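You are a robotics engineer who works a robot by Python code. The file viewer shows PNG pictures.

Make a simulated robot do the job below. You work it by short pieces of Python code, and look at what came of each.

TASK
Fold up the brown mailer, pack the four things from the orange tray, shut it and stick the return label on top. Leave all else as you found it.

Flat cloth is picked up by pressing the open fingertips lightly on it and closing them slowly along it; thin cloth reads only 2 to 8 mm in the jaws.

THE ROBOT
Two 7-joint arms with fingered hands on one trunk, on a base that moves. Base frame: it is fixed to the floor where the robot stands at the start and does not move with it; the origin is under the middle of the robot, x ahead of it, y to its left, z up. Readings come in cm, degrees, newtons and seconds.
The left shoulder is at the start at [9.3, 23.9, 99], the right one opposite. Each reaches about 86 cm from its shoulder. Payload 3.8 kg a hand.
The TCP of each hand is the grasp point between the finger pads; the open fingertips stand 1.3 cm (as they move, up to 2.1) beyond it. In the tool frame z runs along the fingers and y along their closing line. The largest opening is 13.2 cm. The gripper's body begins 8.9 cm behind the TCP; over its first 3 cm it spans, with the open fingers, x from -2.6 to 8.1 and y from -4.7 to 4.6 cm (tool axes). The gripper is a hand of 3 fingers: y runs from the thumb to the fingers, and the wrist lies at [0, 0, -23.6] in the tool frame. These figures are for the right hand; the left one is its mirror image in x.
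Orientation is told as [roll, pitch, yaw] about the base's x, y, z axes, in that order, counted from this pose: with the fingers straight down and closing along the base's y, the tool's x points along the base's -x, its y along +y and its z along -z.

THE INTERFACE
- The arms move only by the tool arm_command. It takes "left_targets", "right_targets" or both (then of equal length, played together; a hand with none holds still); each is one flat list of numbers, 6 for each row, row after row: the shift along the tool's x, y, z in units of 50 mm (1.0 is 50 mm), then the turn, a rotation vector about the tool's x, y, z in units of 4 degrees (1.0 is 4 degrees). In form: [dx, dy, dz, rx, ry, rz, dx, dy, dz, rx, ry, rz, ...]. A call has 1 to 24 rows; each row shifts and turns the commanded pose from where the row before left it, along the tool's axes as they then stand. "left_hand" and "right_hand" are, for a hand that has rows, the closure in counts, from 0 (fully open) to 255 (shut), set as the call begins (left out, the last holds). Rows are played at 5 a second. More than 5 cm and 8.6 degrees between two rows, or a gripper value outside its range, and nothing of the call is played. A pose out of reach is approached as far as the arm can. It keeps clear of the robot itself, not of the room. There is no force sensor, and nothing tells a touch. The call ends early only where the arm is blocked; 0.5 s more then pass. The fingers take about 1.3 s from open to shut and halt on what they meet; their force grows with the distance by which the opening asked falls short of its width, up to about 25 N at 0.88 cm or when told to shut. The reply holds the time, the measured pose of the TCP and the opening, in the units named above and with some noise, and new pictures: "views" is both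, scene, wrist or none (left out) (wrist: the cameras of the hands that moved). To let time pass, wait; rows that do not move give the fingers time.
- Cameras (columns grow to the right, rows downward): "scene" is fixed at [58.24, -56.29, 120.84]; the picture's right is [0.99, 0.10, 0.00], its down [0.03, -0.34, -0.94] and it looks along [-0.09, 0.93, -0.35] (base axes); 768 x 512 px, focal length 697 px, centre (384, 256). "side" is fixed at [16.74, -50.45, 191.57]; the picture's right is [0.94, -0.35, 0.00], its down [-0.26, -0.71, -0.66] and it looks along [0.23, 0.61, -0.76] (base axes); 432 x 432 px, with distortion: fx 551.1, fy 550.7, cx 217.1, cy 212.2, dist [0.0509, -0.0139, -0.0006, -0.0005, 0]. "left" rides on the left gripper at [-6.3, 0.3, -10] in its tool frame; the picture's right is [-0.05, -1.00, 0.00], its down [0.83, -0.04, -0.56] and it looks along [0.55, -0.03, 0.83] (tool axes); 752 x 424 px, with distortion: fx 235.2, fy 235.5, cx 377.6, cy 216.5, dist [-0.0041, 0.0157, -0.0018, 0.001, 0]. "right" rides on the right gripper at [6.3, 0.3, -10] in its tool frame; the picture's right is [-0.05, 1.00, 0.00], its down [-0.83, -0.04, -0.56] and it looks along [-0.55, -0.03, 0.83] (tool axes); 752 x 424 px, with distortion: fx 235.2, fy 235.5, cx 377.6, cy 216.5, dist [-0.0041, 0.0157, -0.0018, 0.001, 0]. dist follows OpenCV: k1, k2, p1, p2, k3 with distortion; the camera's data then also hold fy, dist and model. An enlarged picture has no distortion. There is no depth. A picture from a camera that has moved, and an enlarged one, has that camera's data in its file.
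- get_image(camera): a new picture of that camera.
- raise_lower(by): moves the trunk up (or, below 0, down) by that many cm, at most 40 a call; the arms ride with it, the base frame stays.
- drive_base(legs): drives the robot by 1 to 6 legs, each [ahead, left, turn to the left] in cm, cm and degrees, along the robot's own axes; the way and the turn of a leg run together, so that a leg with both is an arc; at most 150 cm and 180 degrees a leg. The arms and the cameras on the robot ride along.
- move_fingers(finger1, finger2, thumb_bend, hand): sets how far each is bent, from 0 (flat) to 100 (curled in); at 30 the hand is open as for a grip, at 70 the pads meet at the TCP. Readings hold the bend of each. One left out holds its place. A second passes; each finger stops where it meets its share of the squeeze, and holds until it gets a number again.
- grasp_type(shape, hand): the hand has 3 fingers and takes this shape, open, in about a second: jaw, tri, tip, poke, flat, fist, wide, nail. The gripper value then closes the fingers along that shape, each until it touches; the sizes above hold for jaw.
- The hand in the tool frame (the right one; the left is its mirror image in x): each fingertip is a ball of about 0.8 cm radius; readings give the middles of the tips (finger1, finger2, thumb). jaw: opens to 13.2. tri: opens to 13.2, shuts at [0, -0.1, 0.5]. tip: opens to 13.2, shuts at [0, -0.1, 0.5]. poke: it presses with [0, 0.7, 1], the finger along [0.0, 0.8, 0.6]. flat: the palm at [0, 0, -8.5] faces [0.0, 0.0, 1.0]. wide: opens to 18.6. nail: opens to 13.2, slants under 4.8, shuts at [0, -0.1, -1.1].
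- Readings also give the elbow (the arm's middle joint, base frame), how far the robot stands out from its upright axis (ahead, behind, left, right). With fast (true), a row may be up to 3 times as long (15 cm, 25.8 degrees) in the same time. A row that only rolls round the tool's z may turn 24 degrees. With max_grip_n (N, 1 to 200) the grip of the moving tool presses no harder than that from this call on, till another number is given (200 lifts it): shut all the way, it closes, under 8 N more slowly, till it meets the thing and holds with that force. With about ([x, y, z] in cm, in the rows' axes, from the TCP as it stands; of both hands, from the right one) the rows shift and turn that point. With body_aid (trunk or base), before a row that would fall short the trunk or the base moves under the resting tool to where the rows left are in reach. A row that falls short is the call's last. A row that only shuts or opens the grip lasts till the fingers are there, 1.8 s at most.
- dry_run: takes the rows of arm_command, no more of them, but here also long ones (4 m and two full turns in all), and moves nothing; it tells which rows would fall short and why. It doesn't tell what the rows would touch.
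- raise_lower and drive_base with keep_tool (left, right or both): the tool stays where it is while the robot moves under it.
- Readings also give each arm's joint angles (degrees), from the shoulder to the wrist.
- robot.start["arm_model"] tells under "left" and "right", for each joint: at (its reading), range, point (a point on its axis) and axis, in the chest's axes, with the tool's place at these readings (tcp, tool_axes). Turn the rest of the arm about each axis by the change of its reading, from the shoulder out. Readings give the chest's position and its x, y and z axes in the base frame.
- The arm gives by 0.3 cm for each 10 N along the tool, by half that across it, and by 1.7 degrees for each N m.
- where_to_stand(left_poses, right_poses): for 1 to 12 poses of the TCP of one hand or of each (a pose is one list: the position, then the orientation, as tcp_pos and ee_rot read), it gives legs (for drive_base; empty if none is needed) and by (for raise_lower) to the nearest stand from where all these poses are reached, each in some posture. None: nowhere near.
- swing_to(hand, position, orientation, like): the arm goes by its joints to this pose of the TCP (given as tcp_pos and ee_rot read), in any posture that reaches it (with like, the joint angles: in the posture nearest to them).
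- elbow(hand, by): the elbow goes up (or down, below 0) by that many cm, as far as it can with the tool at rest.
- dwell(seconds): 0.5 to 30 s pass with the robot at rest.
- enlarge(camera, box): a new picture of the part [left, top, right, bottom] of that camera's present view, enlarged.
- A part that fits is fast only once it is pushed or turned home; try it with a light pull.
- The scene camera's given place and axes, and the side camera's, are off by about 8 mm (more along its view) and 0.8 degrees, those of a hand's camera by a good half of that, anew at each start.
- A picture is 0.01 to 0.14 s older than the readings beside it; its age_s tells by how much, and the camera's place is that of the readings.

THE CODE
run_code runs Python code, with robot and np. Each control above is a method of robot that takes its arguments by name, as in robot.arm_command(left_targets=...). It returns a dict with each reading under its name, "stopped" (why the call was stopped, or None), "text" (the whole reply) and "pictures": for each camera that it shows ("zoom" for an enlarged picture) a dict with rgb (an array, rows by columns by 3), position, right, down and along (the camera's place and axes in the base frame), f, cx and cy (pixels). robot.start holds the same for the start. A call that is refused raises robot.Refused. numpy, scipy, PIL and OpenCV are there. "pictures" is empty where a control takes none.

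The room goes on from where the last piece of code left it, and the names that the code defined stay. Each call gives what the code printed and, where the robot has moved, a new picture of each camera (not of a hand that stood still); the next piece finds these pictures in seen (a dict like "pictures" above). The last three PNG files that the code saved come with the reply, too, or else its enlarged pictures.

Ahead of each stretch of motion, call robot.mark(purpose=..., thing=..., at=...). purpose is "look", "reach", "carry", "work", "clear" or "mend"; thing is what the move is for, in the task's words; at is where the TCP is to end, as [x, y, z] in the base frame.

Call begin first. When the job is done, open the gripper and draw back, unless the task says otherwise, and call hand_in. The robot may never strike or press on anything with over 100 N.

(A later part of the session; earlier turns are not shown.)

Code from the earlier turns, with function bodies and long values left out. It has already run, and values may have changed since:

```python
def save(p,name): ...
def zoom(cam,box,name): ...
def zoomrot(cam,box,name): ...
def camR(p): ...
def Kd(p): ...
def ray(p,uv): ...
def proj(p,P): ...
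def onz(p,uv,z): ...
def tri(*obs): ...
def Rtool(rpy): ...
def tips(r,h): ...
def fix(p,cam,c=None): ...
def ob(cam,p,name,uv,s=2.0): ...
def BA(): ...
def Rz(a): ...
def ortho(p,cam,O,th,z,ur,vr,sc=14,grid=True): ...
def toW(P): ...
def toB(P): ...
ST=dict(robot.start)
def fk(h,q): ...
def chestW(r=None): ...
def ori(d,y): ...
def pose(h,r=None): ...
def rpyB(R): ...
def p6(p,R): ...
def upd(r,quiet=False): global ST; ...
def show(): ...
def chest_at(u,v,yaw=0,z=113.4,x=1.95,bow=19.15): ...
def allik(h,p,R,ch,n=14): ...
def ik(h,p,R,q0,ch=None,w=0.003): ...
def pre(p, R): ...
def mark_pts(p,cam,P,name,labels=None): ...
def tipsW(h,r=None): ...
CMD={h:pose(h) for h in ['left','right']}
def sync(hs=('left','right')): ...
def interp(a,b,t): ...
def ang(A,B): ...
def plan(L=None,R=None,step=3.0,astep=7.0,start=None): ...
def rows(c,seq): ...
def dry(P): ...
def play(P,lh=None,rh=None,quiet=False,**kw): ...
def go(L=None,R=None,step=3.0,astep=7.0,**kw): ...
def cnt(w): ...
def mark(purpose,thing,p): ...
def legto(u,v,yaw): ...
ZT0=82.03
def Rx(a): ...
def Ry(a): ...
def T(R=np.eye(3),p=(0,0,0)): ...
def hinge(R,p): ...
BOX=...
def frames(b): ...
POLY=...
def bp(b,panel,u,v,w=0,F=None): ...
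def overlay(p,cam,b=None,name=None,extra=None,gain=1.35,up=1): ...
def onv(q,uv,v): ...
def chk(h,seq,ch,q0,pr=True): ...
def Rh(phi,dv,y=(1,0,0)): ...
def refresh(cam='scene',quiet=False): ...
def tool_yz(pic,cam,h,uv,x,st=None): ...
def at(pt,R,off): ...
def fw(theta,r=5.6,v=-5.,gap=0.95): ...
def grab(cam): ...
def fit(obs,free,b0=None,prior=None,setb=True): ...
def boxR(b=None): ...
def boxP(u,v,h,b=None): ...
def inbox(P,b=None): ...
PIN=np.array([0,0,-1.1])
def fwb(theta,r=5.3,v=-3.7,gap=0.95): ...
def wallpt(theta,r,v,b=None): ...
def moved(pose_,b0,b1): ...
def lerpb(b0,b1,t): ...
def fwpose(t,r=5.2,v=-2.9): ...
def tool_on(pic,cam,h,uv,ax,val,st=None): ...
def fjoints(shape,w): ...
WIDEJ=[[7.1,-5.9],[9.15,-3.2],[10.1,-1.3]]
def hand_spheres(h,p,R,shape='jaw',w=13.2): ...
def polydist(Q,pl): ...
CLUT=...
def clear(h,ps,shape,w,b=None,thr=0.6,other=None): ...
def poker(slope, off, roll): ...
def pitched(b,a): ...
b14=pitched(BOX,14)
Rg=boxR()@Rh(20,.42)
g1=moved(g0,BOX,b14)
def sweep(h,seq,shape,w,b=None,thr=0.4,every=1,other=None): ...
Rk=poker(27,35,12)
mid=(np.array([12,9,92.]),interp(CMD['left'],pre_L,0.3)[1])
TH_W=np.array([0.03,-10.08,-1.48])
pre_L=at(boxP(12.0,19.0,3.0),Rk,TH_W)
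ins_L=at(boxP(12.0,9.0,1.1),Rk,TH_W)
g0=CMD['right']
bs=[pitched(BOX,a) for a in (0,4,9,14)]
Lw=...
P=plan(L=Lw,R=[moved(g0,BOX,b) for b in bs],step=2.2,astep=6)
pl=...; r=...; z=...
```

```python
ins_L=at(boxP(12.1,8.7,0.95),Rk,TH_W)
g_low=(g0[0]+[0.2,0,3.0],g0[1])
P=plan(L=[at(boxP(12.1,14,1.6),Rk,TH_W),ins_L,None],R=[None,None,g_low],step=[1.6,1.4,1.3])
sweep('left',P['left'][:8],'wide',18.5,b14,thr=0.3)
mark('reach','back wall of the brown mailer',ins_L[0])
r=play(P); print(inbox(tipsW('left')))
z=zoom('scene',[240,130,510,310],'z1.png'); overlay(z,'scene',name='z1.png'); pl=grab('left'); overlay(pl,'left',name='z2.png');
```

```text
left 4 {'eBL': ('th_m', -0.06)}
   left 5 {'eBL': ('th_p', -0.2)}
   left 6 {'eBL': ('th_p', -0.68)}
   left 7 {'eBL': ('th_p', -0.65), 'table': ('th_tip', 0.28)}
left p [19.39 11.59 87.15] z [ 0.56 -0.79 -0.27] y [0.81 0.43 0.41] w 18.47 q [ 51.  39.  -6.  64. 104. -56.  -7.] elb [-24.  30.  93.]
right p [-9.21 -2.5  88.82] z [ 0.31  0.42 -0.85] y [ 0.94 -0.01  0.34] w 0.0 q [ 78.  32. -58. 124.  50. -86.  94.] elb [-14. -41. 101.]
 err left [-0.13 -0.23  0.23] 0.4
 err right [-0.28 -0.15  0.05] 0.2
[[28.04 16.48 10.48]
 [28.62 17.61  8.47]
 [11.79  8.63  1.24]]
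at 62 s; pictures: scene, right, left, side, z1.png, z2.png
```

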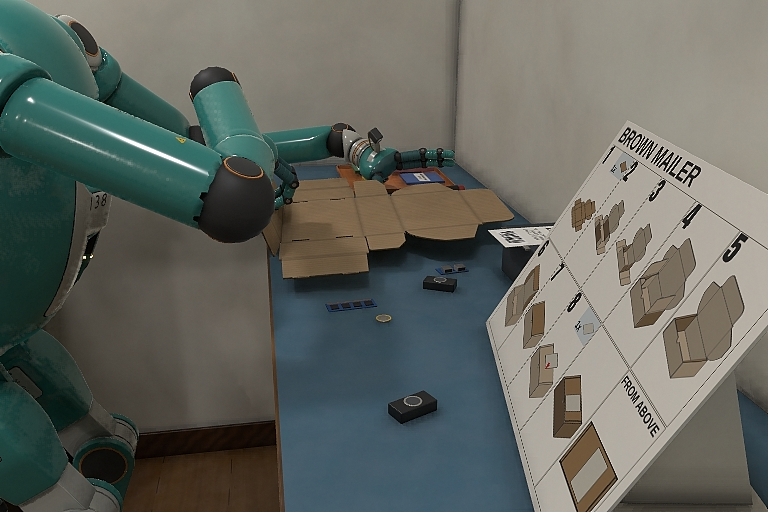

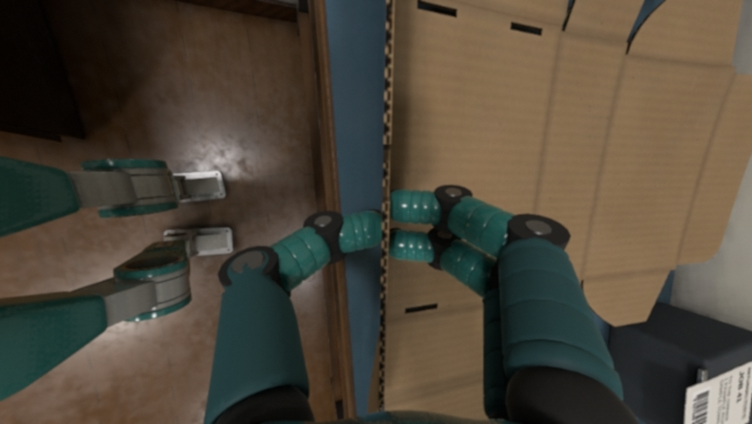

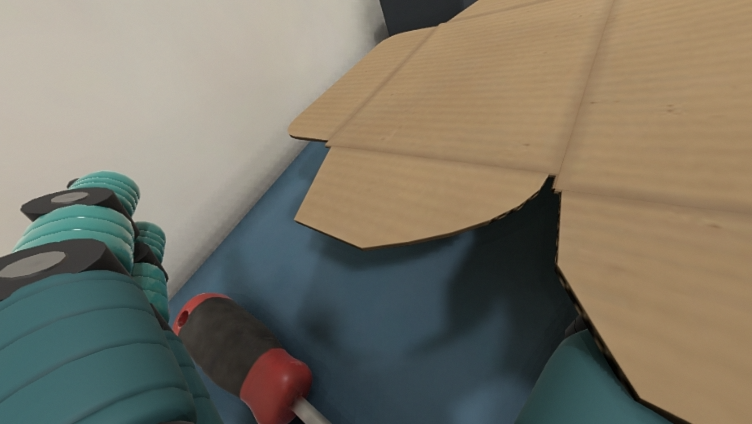

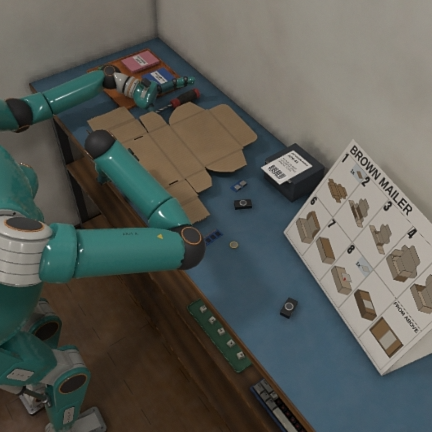

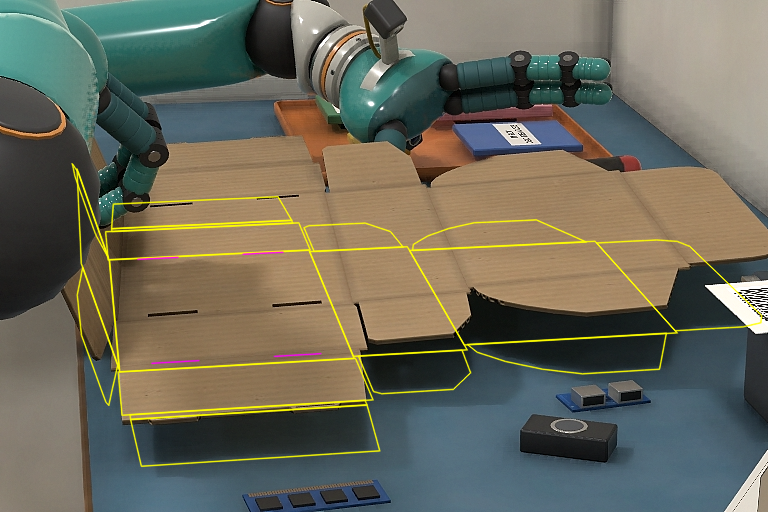

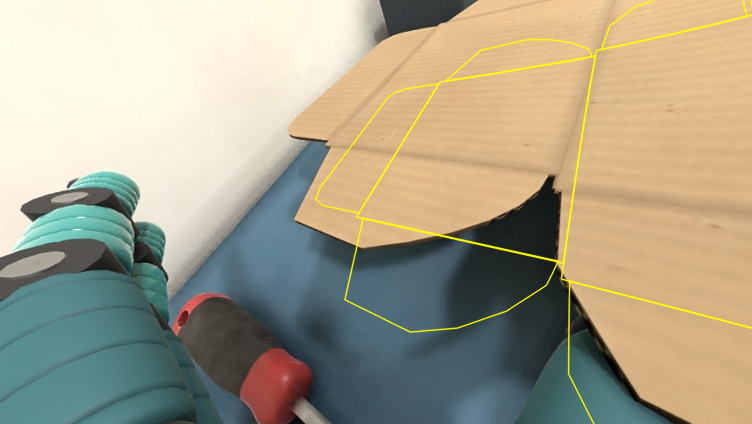

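```python
BOX['roll']=0.
_fr=frames
def frames(b):
    F=_fr(dict(b,u=0,v=0,z=0,yaw=0,pitch=0)); M=T(Rz(b['yaw'])@Ry(b['pitch'])@Rx(b.get('roll',0)),[b['u'],b['v'],b['z']])
    return {k:M@v for k,v in F.items()}
FLAT=dict(BOX)
pr=grab('right')
obs=[(z,'scene','base',(-4.87,-10.15),(149,315)),(z,'scene','base',(-2.15,-10.15),(197,312)),(z,'scene','base',(2.15,-10.15),(273,305)),(z,'scene','base',(4.87,-10.15),(321,302)),(z,'scene','base',(-2.15,10.15),(191,204)),(z,'scene','base',(2.15,10.15),(257,198)),(z,'scene','base',(4.87,10.15),(298,196)),
(pr,'right','base',(-4.87,10.15),(419,5)),(pr,'right','base',(-2.15,10.15),(456,14)),(pr,'right','base',(2.15,10.15),(511,26)),(pr,'right','base',(4.87,10.15),(542,32)),(pr,'right','base',(-4.87,-10.15),(405,311)),(pr,'right','base',(-2.15,-10.15),(437,307)),
(pl,'left','dL',(23.55,15.5),(295,219)),(pl,'left','dL',(19.05,15.5),(363,246)),(z,'scene','dR',(23.55,-15.5),(667,307)),(pl,'left','eBL',(11.4,16.7),(640,398)),(pl,'left','eBL',(12.85,14.3),(560,263))]
b=fit(obs,['u','v','z','yaw','pitch','roll','B','eBL'],b0=dict(BOX,z=86),setb=False)
overlay(z,'scene',b,name='z1.png'); print(clear('left',pose('left'),'wide',18.5,b))
for k,pt in [('iR',(-6,-24.7)),('iR',(6,-24.7)),('tuck',(32,-8.5)),('dR',(23.5,-15.5)),('base',(-6.7,-2.8)),('eBL',(11.4,16.7)),('B',(12,10.5))]: print(k,bp(b,k,*pt))
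bair=b
```

```text
{'u': np.float64(-1.03), 'v': np.float64(-0.72), 'z': np.float64(85.71), 'yaw': np.float64(-3.43), 'pitch': np.float64(-2.82), 'roll': np.float64(1.94), 'B': np.float64(0.29), 'eBL': np.float64(8.12)} res cm [0.09 0.05 0.07 0.05 0.06 0.06 0.02 0.06 0.12 0.07 0.07 0.23 0.26 0.15 0.13 0.12 0.11 0.13]
{'eBL': ('th_p', -0.41), 'table': ('th_tip', 0.53)}
iR [ -8.45 -25.    84.58]
iR [  3.51 -25.72  85.17]
tuck [ 30.37 -11.12  87.13]
dR [ 21.49 -17.59  86.43]
base [-7.87 -3.11 85.29]
eBL [11.25 15.17 87.73]
B [11.54  9.04 86.69]
at 62 s; pictures: z1.png
```

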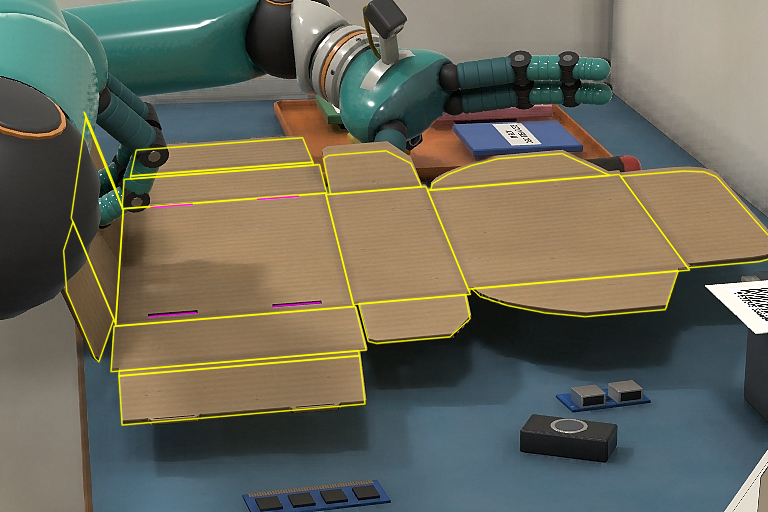

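```python
Rk2=poker(15,35,12)
L2=at(boxP(11.6,7.4,3.0),Rk2,TH_W)
def restb(roll):
    c=dict(bair,yaw=0.,pitch=0.,roll=roll,u=-1.3,v=-0.2,eBL=6.,B=0.); c['z']+=82.2-bp(c,'iR',0,-24.7)[2]; return c
for ro in (6,7,8): print(ro,clear('left',L2,'wide',18.5,restb(ro),thr=1.2))
chk('left',[L2],None,ST['left_joint angles'])
brest=restb(7.0); g2=moved(CMD['right'],dict(bair,yaw=-1.),brest); print(g2[0],CMD['right'][0])
P=plan(L=[L2],R=[g2],step=0.8,astep=3); dry(P)
```

```text
6 {'B': ('th_d', -1.26), 'lid': ('th_d', 0.81), 'eBL': ('th_m', -1.24), 'dL': ('th_d', 1.01)}
7 {'B': ('th_m', -0.67), 'lid': ('th_d', 0.91), 'eBL': ('th_p', -1.04), 'dL': ('th_d', 1.11)}
8 {'B': ('th_d', -0.08), 'lid': ('th_d', 1.15), 'eBL': ('th_p', -0.42)}
   l [ 49.  34.   0.  61. 112. -58. -11.] 0.0 [-24.  28.  91.] [ 6. 31. 91.]
[-9.01 -2.27 88.48] [-8.93 -2.35 88.77]
every row is in reach
left fingertips at the last pose, as now bent (base frame): [[58.8, 83.7, 92.8], [59.2, 84.5, 90.6], [45.6, 70.3, 85.4]]
right fingertips at the last pose, as now bent (base frame): [[29.7, 56.6, 90.2], [30.4, 54.6, 89.0], [28.7, 55.2, 89.3]]
at 62 s; pictures: scene, side
```

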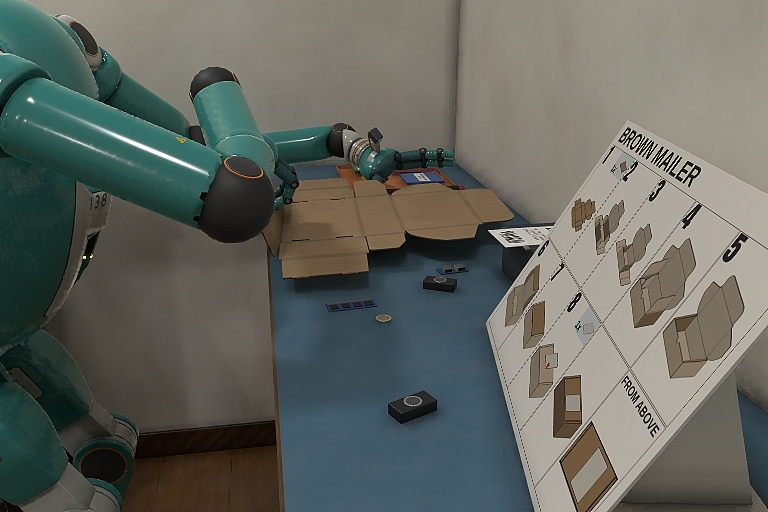

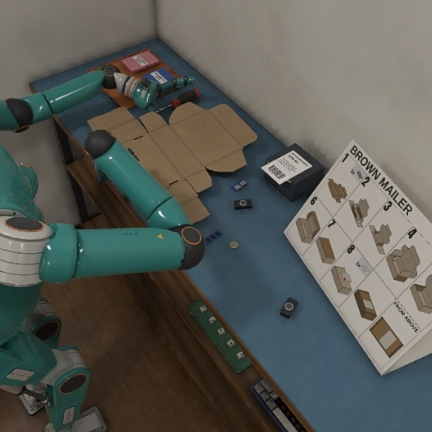

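```python
Rk2=poker(18,35,12)
L2=at(boxP(11.7,7.6,2.3),Rk2,TH_W)
for ro in (7,8): print(ro,clear('left',L2,'wide',18.5,restb(ro),thr=0.8))
brest=restb(7.7); g2=moved(CMD['right'],dict(bair,yaw=-1.5),brest)
mark('carry','brown mailer',g2[0])
r=go(L=[L2],R=[g2],step=0.7,astep=2.5)
z=zoom('scene',[240,130,510,310],'z1.png'); overlay(z,'scene',brest,name='z1.png'); pl=grab('left'); overlay(pl,'left',brest,name='z2.png');
```

```text
7 {'B': ('th_m', -0.11), 'eBL': ('th_p', -0.68)}
8 {'B': ('th_m', 0.5), 'eBL': ('th_p', -0.14)}
left p [18.95 11.13 87.95] z [ 0.56 -0.82 -0.14] y [0.8  0.49 0.34] w 18.51 q [ 50.  35.  -1.  62. 110. -58. -10.] elb [-24.  28.  91.]
right p [-9.03 -2.29 88.74] z [ 0.26  0.51 -0.82] y [ 0.95 -0.01  0.3 ] w 0.0 q [ 75.  35. -55. 125.  52. -79.  90.] elb [-15. -43.  99.]
 err left [-0.17 -0.13  0.23] 0.4
 err right [-0.04  0.09 -0.01] 0.2
at 63 s; pictures: scene, right, left, side, z1.png, z2.png
```

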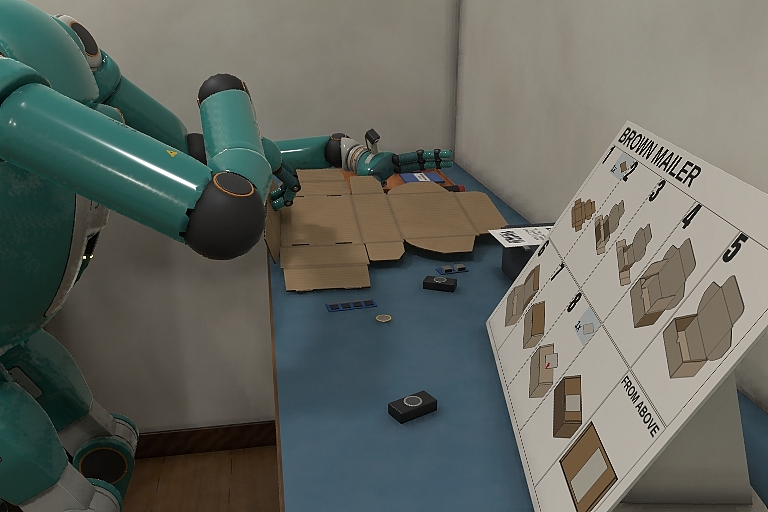

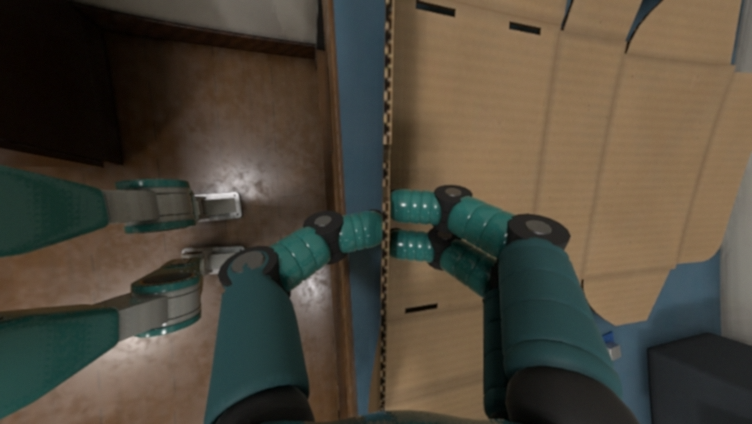

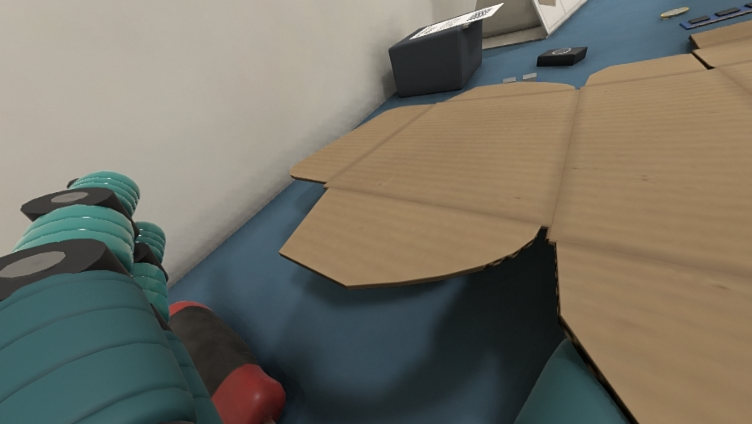

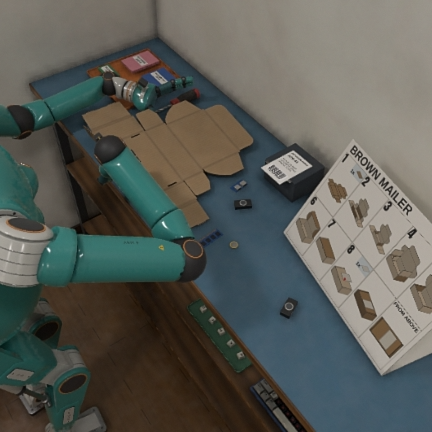

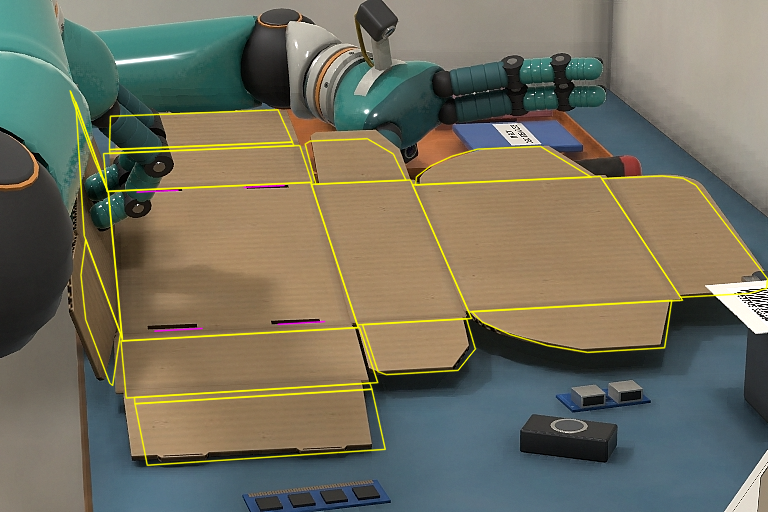

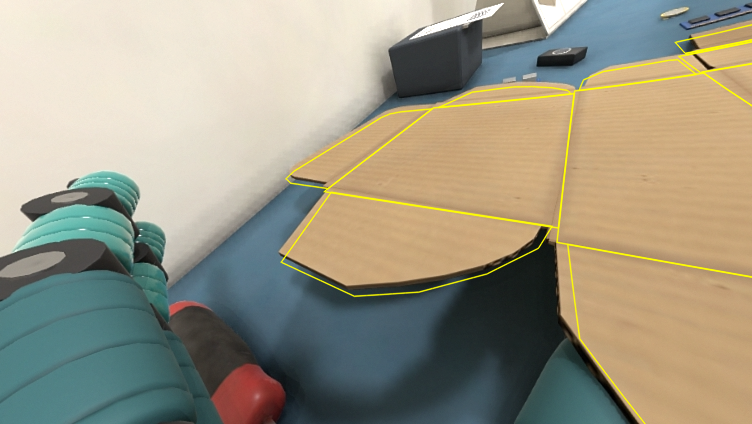

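```python
OPEN_R=np.array([[1.2,7.38,.5],[-1.2,7.45,.49],[0.02,-7.43,.4]])
def holdpose(phi,u,v,b=None,press=0.):
    best=None
    for ro in np.linspace(-6,6,49):
        R=boxR(b)@Rx(ro)@Ry(-phi)@ori([0,0,-1],[0,1,0]); zz=(OPEN_R@R.T)[:,2]; d=abs(zz[:2].min()-zz[2])
        if best is None or d<best[0]: best=(d,R,zz.min())
    _,R,zm=best; p=boxP(u,v,0,b); p[2]=82.3+0.8-zm-press; return p,R
FLAT=dict(FLAT,u=-1.6,v=-0.1,yaw=-1.)
for phi,u in [(30,-1),(33,-0.7),(36,0)]:
    hp=holdpose(phi,u,0,FLAT); print(phi,u,hp[0]); chk('right',[hp],None,[80,25,-60,100,40,-100,0])
    for B in (115,122,128,134): print('   ',B,clear('right',hp,'jaw',13.2,dict(FLAT,B=B),thr=0.5))
```

```text
30 -1 [-2.6  -0.08 83.81]
   r [  84.   14.  -66.  100.   34. -101.    3.] 0.0 [-13. -30. 100.] [-14.  -1. 104.]
    115 {'base': ('th_tip', -0.07), 'table': ('th_tip', 0.22)}
    122 {'base': ('th_tip', -0.07), 'lid': ('blk', -0.38), 'tuck': ('blk', 0.07), 'table': ('th_tip', 0.22)}
    128 {'base': ('th_tip', -0.07), 'lid': ('blk', -0.69), 'tuck': ('wrist', -0.91), 'table': ('th_tip', 0.22)}
    134 {'base': ('th_tip', -0.07), 'lid': ('palm', -1.47), 'tuck': ('wrist', -3.16), 'table': ('th_tip', 0.22)}
33 -0.7 [-2.3  -0.09 83.82]
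   r [  83.   14.  -68.  101.   31. -101.    4.] 0.0 [-13. -30. 100.] [-15.  -1. 104.]
    115 {'base': ('th_tip', -0.08), 'table': ('th_tip', 0.21)}
    122 {'base': ('th_tip', -0.08), 'lid': ('blk', 0.03), 'tuck': ('blk', 0.36), 'table': ('th_tip', 0.21)}
    128 {'base': ('th_tip', -0.08), 'lid': ('blk', -1.03), 'tuck': ('blk', -0.33), 'table': ('th_tip', 0.21)}
    134 {'base': ('th_tip', -0.08), 'lid': ('palm', -1.03), 'tuck': ('wrist', -2.77), 'table': ('th_tip', 0.21)}
36 0 [-1.6  -0.1  83.82]
   r [  83.   14.  -69.  101.   28. -101.    5.] 0.0 [-13. -31. 100.] [-15.  -1. 103.]
    115 {'base': ('th_tip', -0.09), 'table': ('th_tip', 0.2)}
    122 {'base': ('th_tip', -0.09), 'lid': ('blk', 0.05), 'table': ('th_tip', 0.2)}
    128 {'base': ('th_tip', -0.09), 'lid': ('blk', -1.07), 'tuck': ('blk', -0.23), 'table': ('th_tip', 0.2)}
    134 {'base': ('th_tip', -0.09), 'lid': ('palm', -0.88), 'tuck': ('wrist', -2.29), 'table': ('th_tip', 0.2)}
at 63 s; pictures: none, as the robot has not moved
```

```python
hp=holdpose(35,-0.4,0,FLAT)
c=CMD['right']; R1=c[1]
up1=(c[0]+[0.4,-0.8,3.8],R1)
hov=(hp[0]+[0,0,7.0],Rx(4)@hp[1])
m1=(np.array([-6.0,-2.5,95.0]),interp(up1,hov,.35)[1]); m2=(np.array([-3.0,-1,94.5]),interp(up1,hov,.8)[1])
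P1_=plan(R=[up1],step=1.3); P2_=plan(R=[m1,m2,hov],step=2.5,astep=8,start={'right':up1})
sweep('right',P1_['right'],'nail',3.6,brest); sweep('right',P2_['right'],'jaw',13.2,brest,thr=.8)
dry({'right':P1_['right']+P2_['right']})
```

```text
right 4 {'F': ('th_tip', 0.8)}
   right 5 {'F': ('th_tip', -0.22)}
   right 6 {'F': ('th_tip', -0.56)}
   right 7 {'F': ('th_tip', 0.55)}
every row is in reach
right fingertips at the last pose, as now bent (base frame): [[34.2, 60.2, 91.1], [36.2, 60.4, 92.5], [35.5, 58.8, 91.7]]
at 63 s; pictures: scene, side
```

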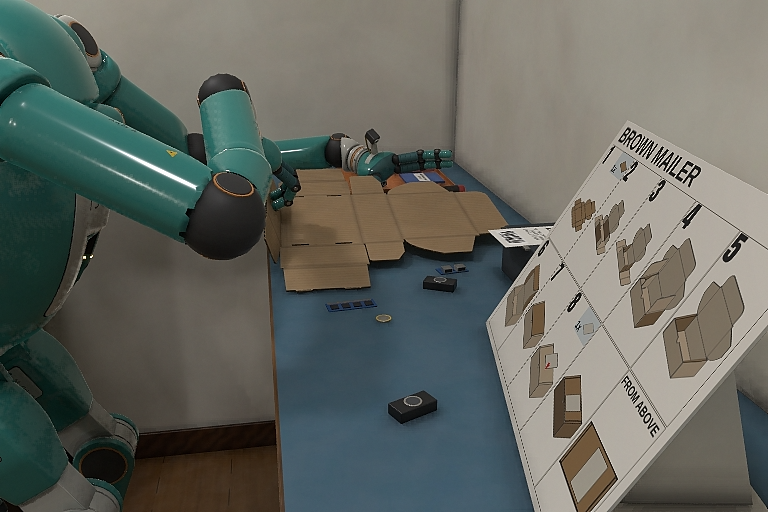

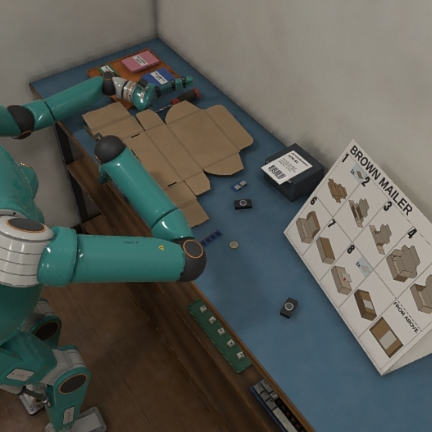

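```python
m1=(np.array([-5.5,-2.5,95.5]),m1[1]); m2=(np.array([-2.8,-1,95.0]),m2[1])
Pa=plan(R=[c,up1,m1],step=[1,1.5,2.5],astep=8); Pb=plan(R=[m2,hov],step=2.5,astep=8,start={'right':m1})
sweep('right',Pa['right'],'nail',3.6,brest); sweep('right',Pb['right'],'jaw',13.2,brest,thr=.8)
mark('reach','base of the brown mailer',hov[0])
upd(robot.arm_command(right_targets=[0]*6,right_hand=cnt(3.6)),True)
play({'right':Pa['right'][1:]},quiet=True); r=play(Pb,rh=0)
z=zoom('scene',[240,130,510,310],'z1.png'); overlay(z,'scene',brest,name='z1.png'); pr=grab('right'); overlay(pr,'right',brest,name='z2.png');
```

```text
right 0 {'F': ('th_tip', -0.3)}
   right 1 {'F': ('th_tip', 0.04)}
left p [18.99 11.15 87.99] z [ 0.55 -0.82 -0.14] y [0.81 0.49 0.34] w 18.5 q [ 50.  35.  -1.  62. 110. -58. -10.] elb [-24.  29.  91.]
right p [-2.11 -0.25 90.74] z [ 0.57  0.09 -0.82] y [0.02 0.99 0.12] w 13.1 q [107.  24. -81. 108.  52. -89.  22.] elb [-10. -32. 114.]
 err right [-0.11 -0.16 -0.09] 0.2
at 69 s; pictures: scene, right, side, z1.png, z2.png
```

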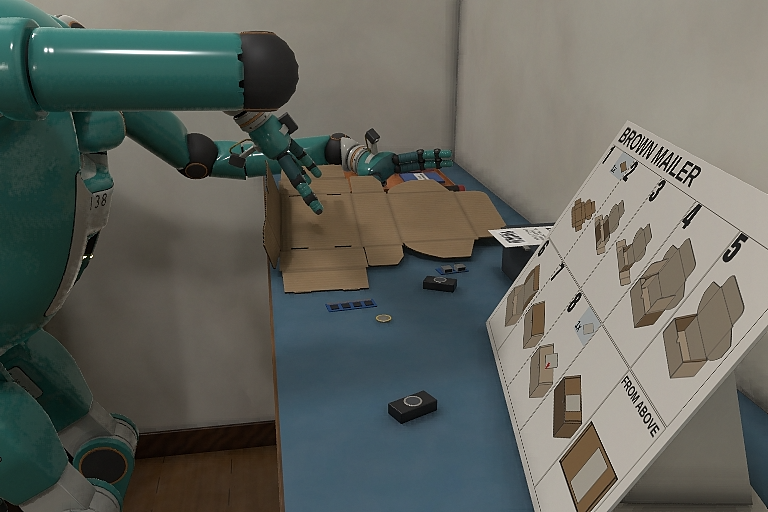

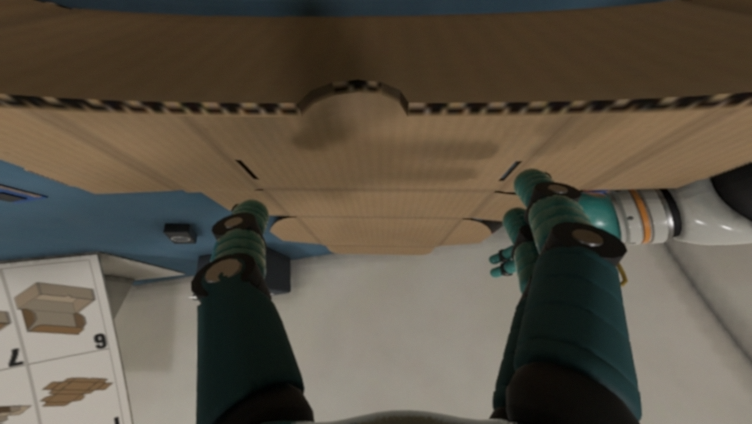

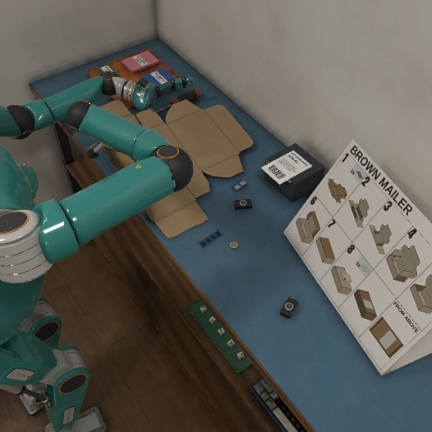

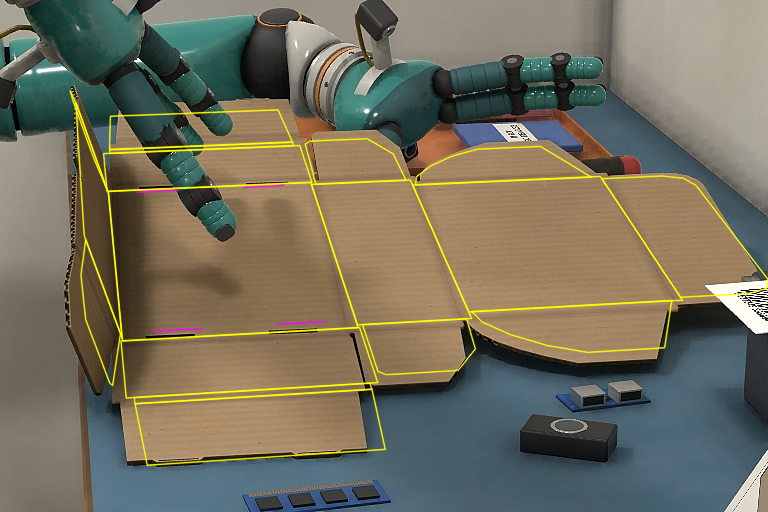

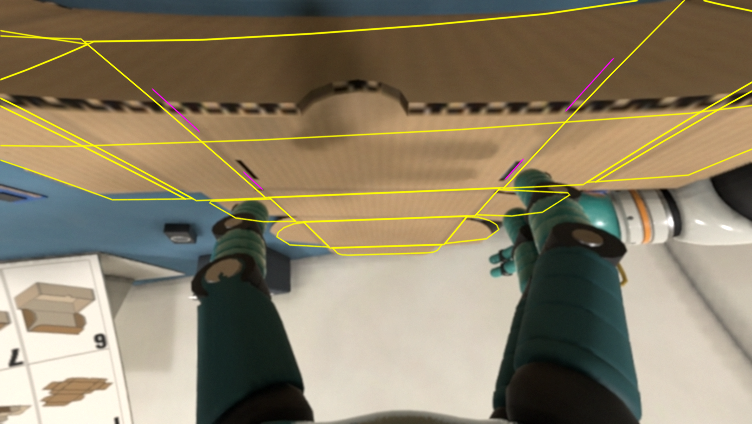

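```python
def touch(h,R,off,shape,w,b,panel,p0,n,parts=None):
    # move the tool point 'off' from p0 along n till the hand just touches the panel
    F=frames(b)[panel]; lo,hi=-0.0,4.0
    def cl(t):
        ps=at(np.array(p0)+t*np.array(n),R,off); C,r_,N=hand_spheres(h,ps[0],ps[1],shape,w)
        m=np.array([parts is None or any(x.startswith(q) for q in parts) for x in N])
        Q=(C[m]-F[:3,3])@F[:3,:3]; return (polydist(Q,POLY[panel])-r_[m]).min()
    t=hi
    while t>0 and cl(t)>0: t-=0.05
    return at(np.array(p0)+(t+.05)*np.array(n),R,off)
def Lback(th,b,r=5.4,v=7.6):
    bb=dict(b,B=th); F=frames(bb)['B']; R=boxR(b)@poker(np.interp(th,[30,130],[18,22]),np.interp(th,[30,90],[35,33]),12)
    return touch('left',R,TH_W,'wide',18.5,bb,'B',bp(bb,'B',6.7+r,v),-F[:3,2],['th'])
hp=holdpose(35,-0.4,0,FLAT,press=0.85)
for th in (40,60,80,100,120,135):
    ps=Lback(th,FLAT); print(th,inbox(ps[0]+ps[1]@TH_W,FLAT),clear('left',ps,'wide',18.5,dict(FLAT,B=th),thr=.5,other=('right',hp[0],hp[1],'jaw',13.2)))
P=plan(L=[None,interp(CMD['left'],Lback(42,FLAT),.6),Lback(42,FLAT)],R=[(hp[0]+[0,0,5.3],Rx(3)@hp[1]),(hp[0]+[0,0,1.5],hp[1]),hp],step=[1.3,0.9,0.7])
mark('work','back wall of the brown mailer',hp[0])
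r=play(P); print(r['right_fingertips'],tipsW('right'))
z=zoom('scene',[240,110,510,290],'z1.png'); overlay(z,'scene',dict(FLAT,B=42),name='z1.png'); pl=grab('left'); overlay(pl,'left',dict(FLAT,B=42),name='z2.png');
```

```text
40 [12.15  7.6   1.9 ] {'B': ('th_m', 0.04), 'lid': ('th_d', 0.45), 'eBL': ('th_m', -0.71), 'dL': ('th_m', 0.26)}
60 [10.96  7.6   3.78] {'B': ('th_d', 0.01), 'lid': ('th_d', 0.23), 'eBL': ('th_m', -0.3), 'dL': ('th_m', 0.01)}
80 [9.21 7.6  5.04] {'B': ('th_d', 0.01), 'lid': ('th_d', 0.17), 'eBL': ('th_m', 0.18), 'dL': ('th_m', 0.16)}
100 [7.09 7.6  5.55] {'B': ('th_d', 0.01), 'lid': ('th_d', 0.14), 'eBL': ('th_m', 0.33), 'dL': ('th_d', 0.24)}
120 [4.95 7.6  5.23] {'B': ('th_d', 0.02), 'lid': ('th_d', 0.15), 'eBL': ('th_d', 0.4), 'dL': ('th_d', 0.25)}
135 [3.55 7.6  4.49] {'B': ('th_d', 0.04), 'lid': ('th_d', 0.21), 'eBL': ('th_d', 0.42), 'dL': ('th_d', 0.32), 'other': ('th_tip', 2.35)}
left p [19.56 10.73 87.54] z [ 0.54 -0.83 -0.14] y [0.81 0.46 0.36] w 18.47 q [ 52.  34.  -1.  58. 111. -60. -14.] elb [-23.  28.  92.]
right p [-1.96  0.07 84.34] z [ 0.59  0.02 -0.81] y [0.02 1.   0.04] w 13.16 q [103.  18. -88. 101.  46. -88.  22.] elb [-11. -29. 110.]
 err left [-0.02 -0.07 -0.02] 1.5
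 err right [0.04 0.16 1.36] 1.3
[[1.21, 7.47, 0.53], [-1.17, 7.47, 0.45], [0.06, -7.71, 0.29]] [[-2.5   7.59 83.47]
 [-0.62  7.5  84.93]
 [-1.96 -7.63 83.8 ]]
at 72 s; pictures: scene, right, left, side, z1.png, z2.png
```

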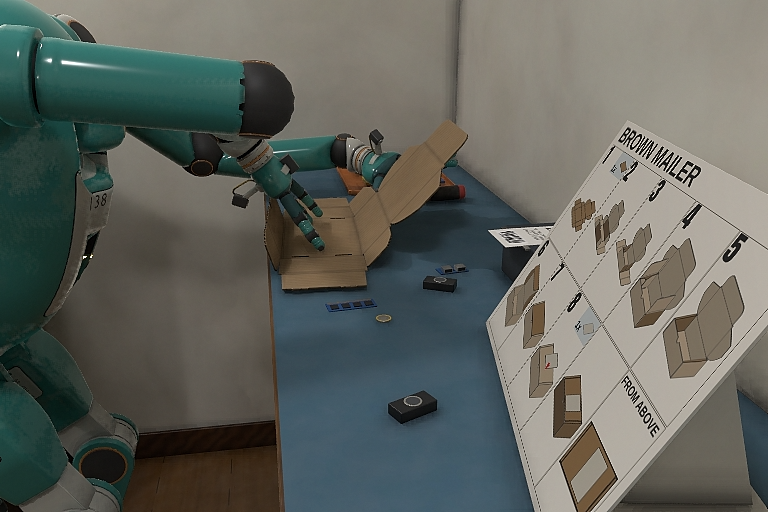

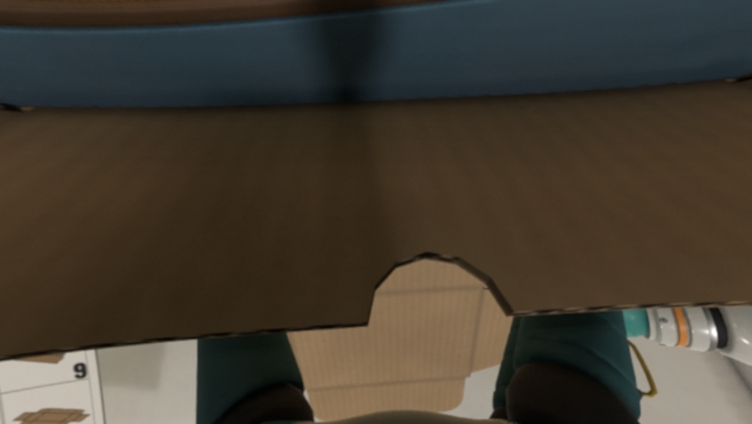

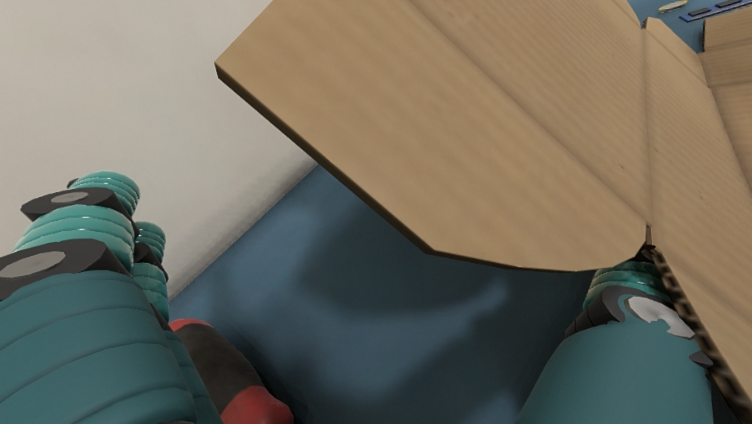

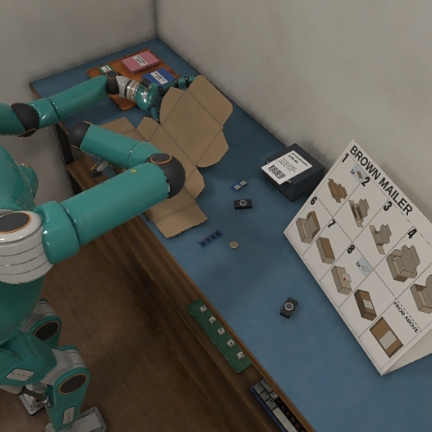

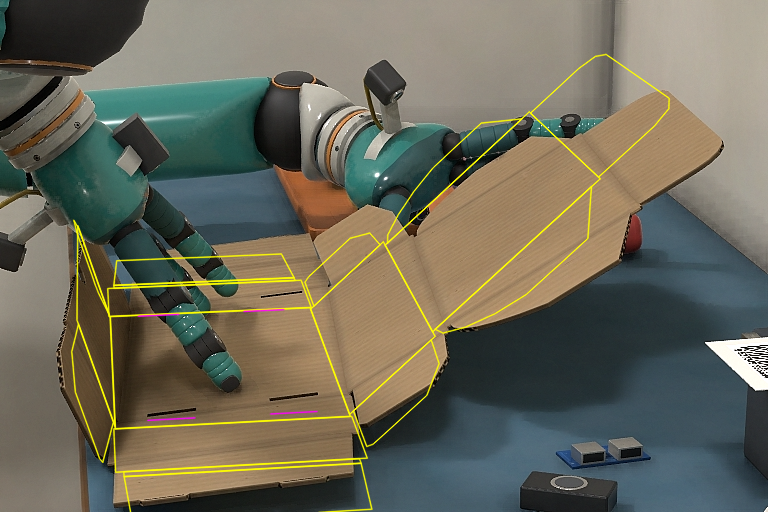

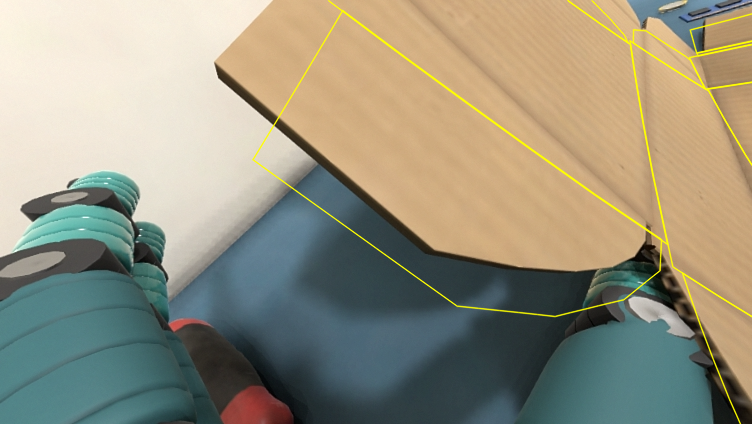

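```python
pr=grab('right'); zsd=zoom('side',[90,60,270,250],'z3.png')
obs=[(z,'scene','base',(-4.87,-10.15),(148,415)),(z,'scene','base',(-2.15,-10.15),(196,410)),(z,'scene','base',(2.15,-10.15),(270,399)),(z,'scene','base',(4.87,-10.15),(318,393)),(z,'scene','base',(2.15,10.15),(262,297)),(z,'scene','base',(4.87,10.15),(302,293)),
(z,'scene','iR',(-6.05,-24.7),(113,503)),(z,'scene','iR',(6.05,-24.7),(353,475)),(pl,'left','dL',(23.55,15.5),(216,63)),(pl,'left','dL',(19.05,15.5),(429,249)),(pl,'left','B',(13.4,10.5),(651,245)),(pl,'left','lid',(13.4,-9.65),(646,20)),(z,'scene','lid',(26.35,-9.65),(640,205)),
(pr,'right','F',(-13.35,1.05,0),(511,313)),(pr,'right','F',(-13.35,-1.05,0),(368,323))]
b=fit(obs,['u','v','z','yaw','pitch','roll','B','lid','F'],b0=dict(FLAT,B=35,z=82.7),setb=False)
overlay(z,'scene',b,name='z1.png');overlay(pl,'left',b,name='z2.png'); overlay(zsd,'side',b,name='z3.png',up=1.5)
print(clear('left',pose('left'),'wide',18.5,b),clear('right',pose('right'),'jaw',13.2,b)); print(ST['left_fingertips'],tipsW('left'))
print([bp(b,'base',u,v)[2] for u,v in [(-6.7,-10.8),(-6.7,10.8),(6.7,-10.8),(6.7,10.8)]])
bcur=b
```

```text
{'u': np.float64(-1.13), 'v': np.float64(-0.01), 'z': np.float64(82.97), 'yaw': np.float64(-3.54), 'pitch': np.float64(-4.48), 'roll': np.float64(0.59), 'B': np.float64(38.22), 'lid': np.float64(-9.91), 'F': np.float64(77.76)} res cm [0.13 0.15 0.04 0.1  0.42 0.4  0.78 0.8  1.44 0.93 0.93 0.41 1.43 0.28 0.32]
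{'eBL': ('th_m', -0.09)} {'base': ('f1_tip', -0.35)}
[[-1.19, 10.09, -1.22], [1.18, 10.22, -1.24], [0.03, -10.01, -1.47]] [[26.77 16.05 92.47]
 [27.43 16.85 90.33]
 [10.68  7.32 84.08]]
[np.float64(82.33495936042382), np.float64(82.55549475594827), np.float64(83.38133351623588), np.float64(83.60186891176033)]
at 72 s; pictures: z1.png, z2.png, z3.png
```

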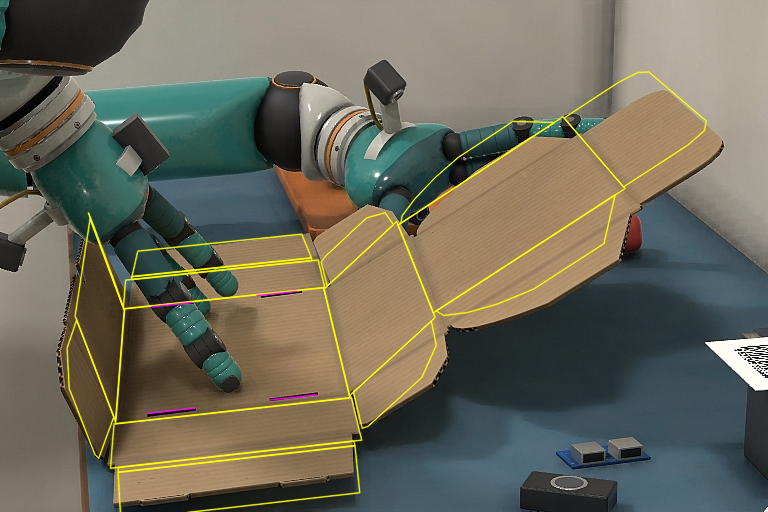

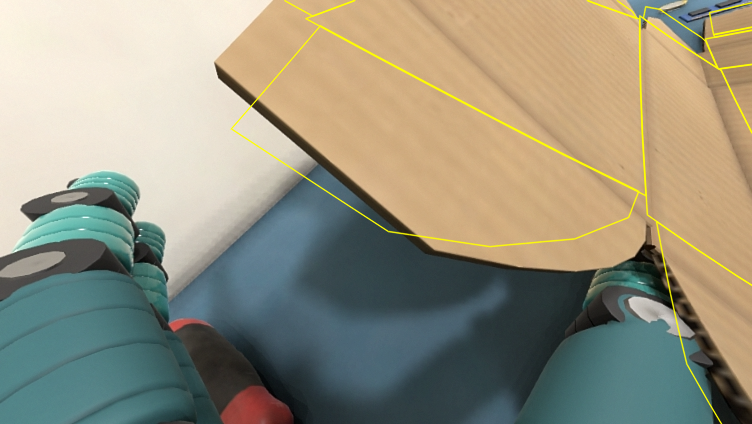

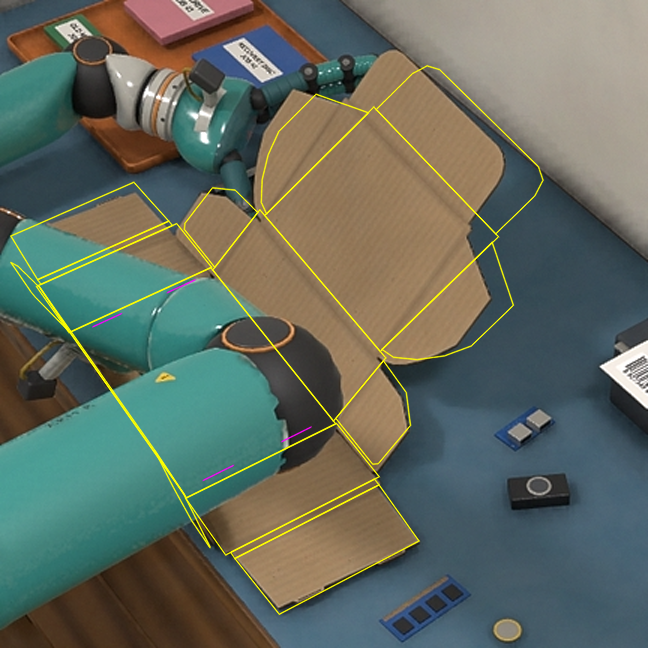

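```python
z=zoom('scene',[240,110,510,290],'z1.png'); pl=grab('left'); save(pl,'z2.png'); zsd=zoom('side',[110,65,270,245],'z3.png')
```

```text
at 72 s; pictures: z1.png, z2.png, z3.png
```

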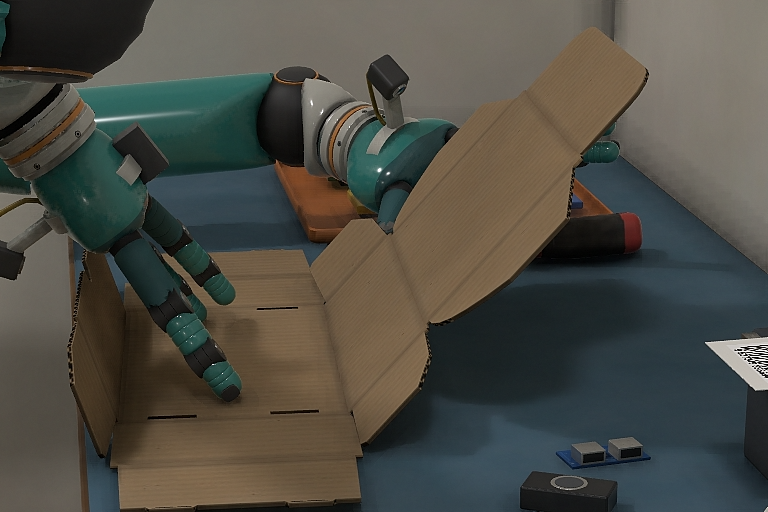

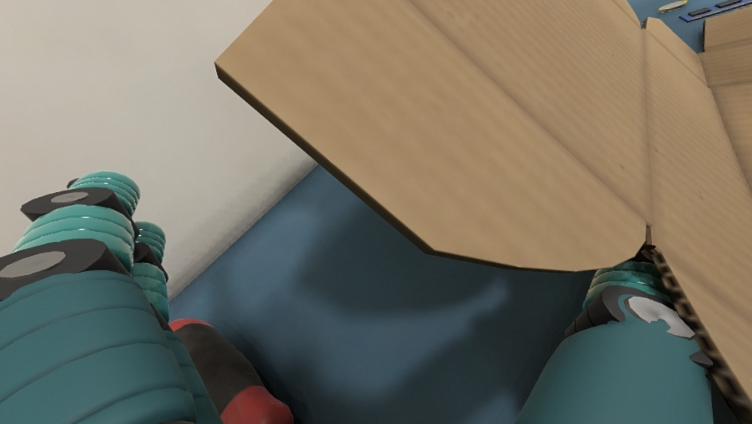

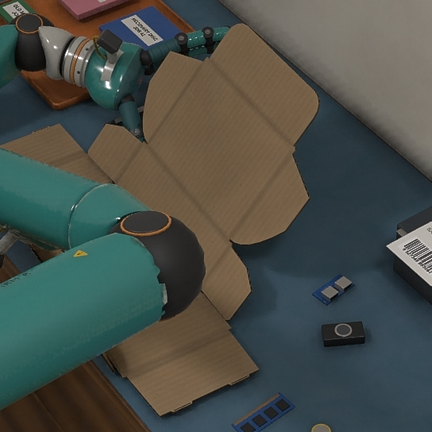

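```python
obs=[(z,'scene','base',(-4.87,-10.15),(148,417)),(z,'scene','base',(-2.15,-10.15),(197,416)),(z,'scene','base',(2.15,-10.15),(271,412)),(z,'scene','base',(4.87,-10.15),(319,410)),(z,'scene','base',(2.15,10.15),(258,309)),(z,'scene','base',(4.87,10.15),(298,307)),
(z,'scene','iR',(6.05,-24.7),(360,499)),(pl,'left','dL',(23.55,15.5),(216,63)),(pl,'left','dL',(19.05,15.5),(429,249)),(pl,'left','B',(13.4,10.5),(651,245)),(pl,'left','lid',(13.4,-9.65),(646,20)),(z,'scene','lid',(26.35,-9.65),(582,157)),
(zsd,'side','iR',(-6.05,-24.7),(159,415)),(zsd,'side','iR',(6.05,-24.7),(259,371)),(zsd,'side','iL',(6.05,24.7),(58,124))]
b=fit(obs,['u','v','yaw','B','lid'],b0=dict(FLAT,B=45))
overlay(z,'scene',name='z1.png');overlay(pl,'left',name='z2.png')
print(inbox(tipsW('left')),clear('left',pose('left'),'wide',18.5))
for th in (60,90,120,135):
    ps=Lback(th,BOX,r=5.2); print(th,inbox(ps[0]+ps[1]@TH_W),clear('left',ps,'wide',18.5,dict(BOX,B=th,lid=0),thr=.3,other=('right',hp[0],hp[1],'jaw',13.2)))
```

```text
{'u': np.float64(-0.94), 'v': np.float64(0.28), 'yaw': np.float64(-3.67), 'B': np.float64(49.56), 'lid': np.float64(-3.18)} res cm [0.12 0.1  0.08 0.03 0.1  0.14 0.34 0.13 0.16 0.31 0.56 0.06 0.21 0.12 0.33]
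[[26.65 17.51 10.29]
 [27.26 18.35  8.15]
 [11.15  7.77  1.9 ]] {'B': ('th_m', 0.11), 'eBL': ('th_m', -0.65)}
60 [10.86  7.6   3.6 ] {'B': ('th_d', 0.01), 'eBL': ('th_m', -0.41), 'dL': ('th_m', 0.14)}
90 [8.2 7.6 5.2] {'B': ('th_d', 0.04), 'lid': ('th_d', 0.26), 'eBL': ('th_m', 0.28)}
120 [5.05 7.6  5.05] {'B': ('th_d', 0.02), 'lid': ('th_d', 0.24)}
135 [3.69 7.6  4.35] {'B': ('th_d', 0.04)}
at 72 s; pictures: z1.png, z2.png
```

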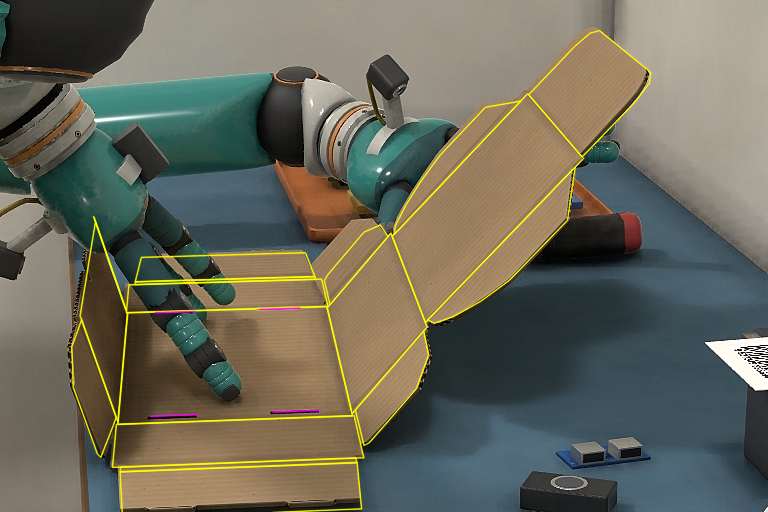

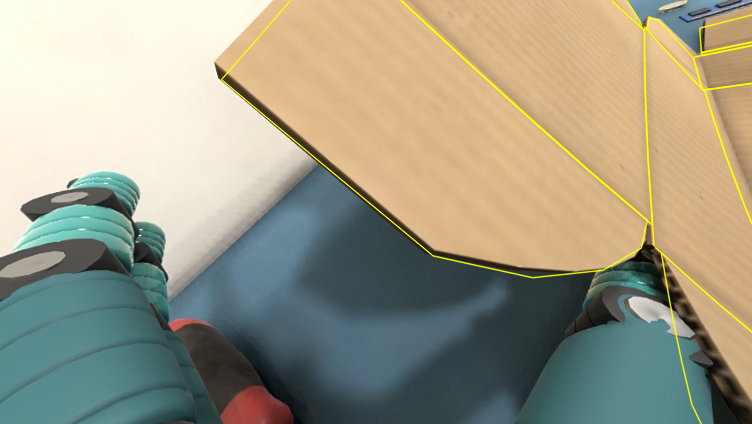

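```python
BOX['lid']=0
P=plan(L=[Lback(t,BOX,r=5.0) for t in (58,70,82,94,106)],step=0.65)
mark('work','back wall of the brown mailer',P['left'][-1][0])
r=play(P); print(r['right_fingertips'],tipsW('right'),pose('right')[0]-CMD['right'][0])
z=zoom('scene',[200,60,500,300],'z1.png'); overlay(z,'scene',dict(BOX,B=106),name='z1.png');
```

```text
left p [15.36  9.98 91.15] z [ 0.48 -0.86 -0.19] y [0.84 0.39 0.37] w 18.45 q [ 47.  40.  -3.  74. 108. -60.  -1.] elb [-25.  31.  92.]
right p [-2.14  0.09 83.78] z [ 0.58  0.03 -0.81] y [0.01 1.   0.04] w 13.13 q [103.  18. -88. 101.  46. -87.  22.] elb [-11. -29. 110.]
 err left [ 0.02 -0.15  0.46] 0.7
[[1.23, 7.42, 0.58], [-1.17, 7.47, 0.45], [-0.04, -7.46, 0.38]] [[-2.74  7.55 82.89]
 [-0.86  7.53 84.39]
 [-1.95 -7.36 83.2 ]] [-0.14  0.18  0.8 ]
at 75 s; pictures: scene, left, side, z1.png
```

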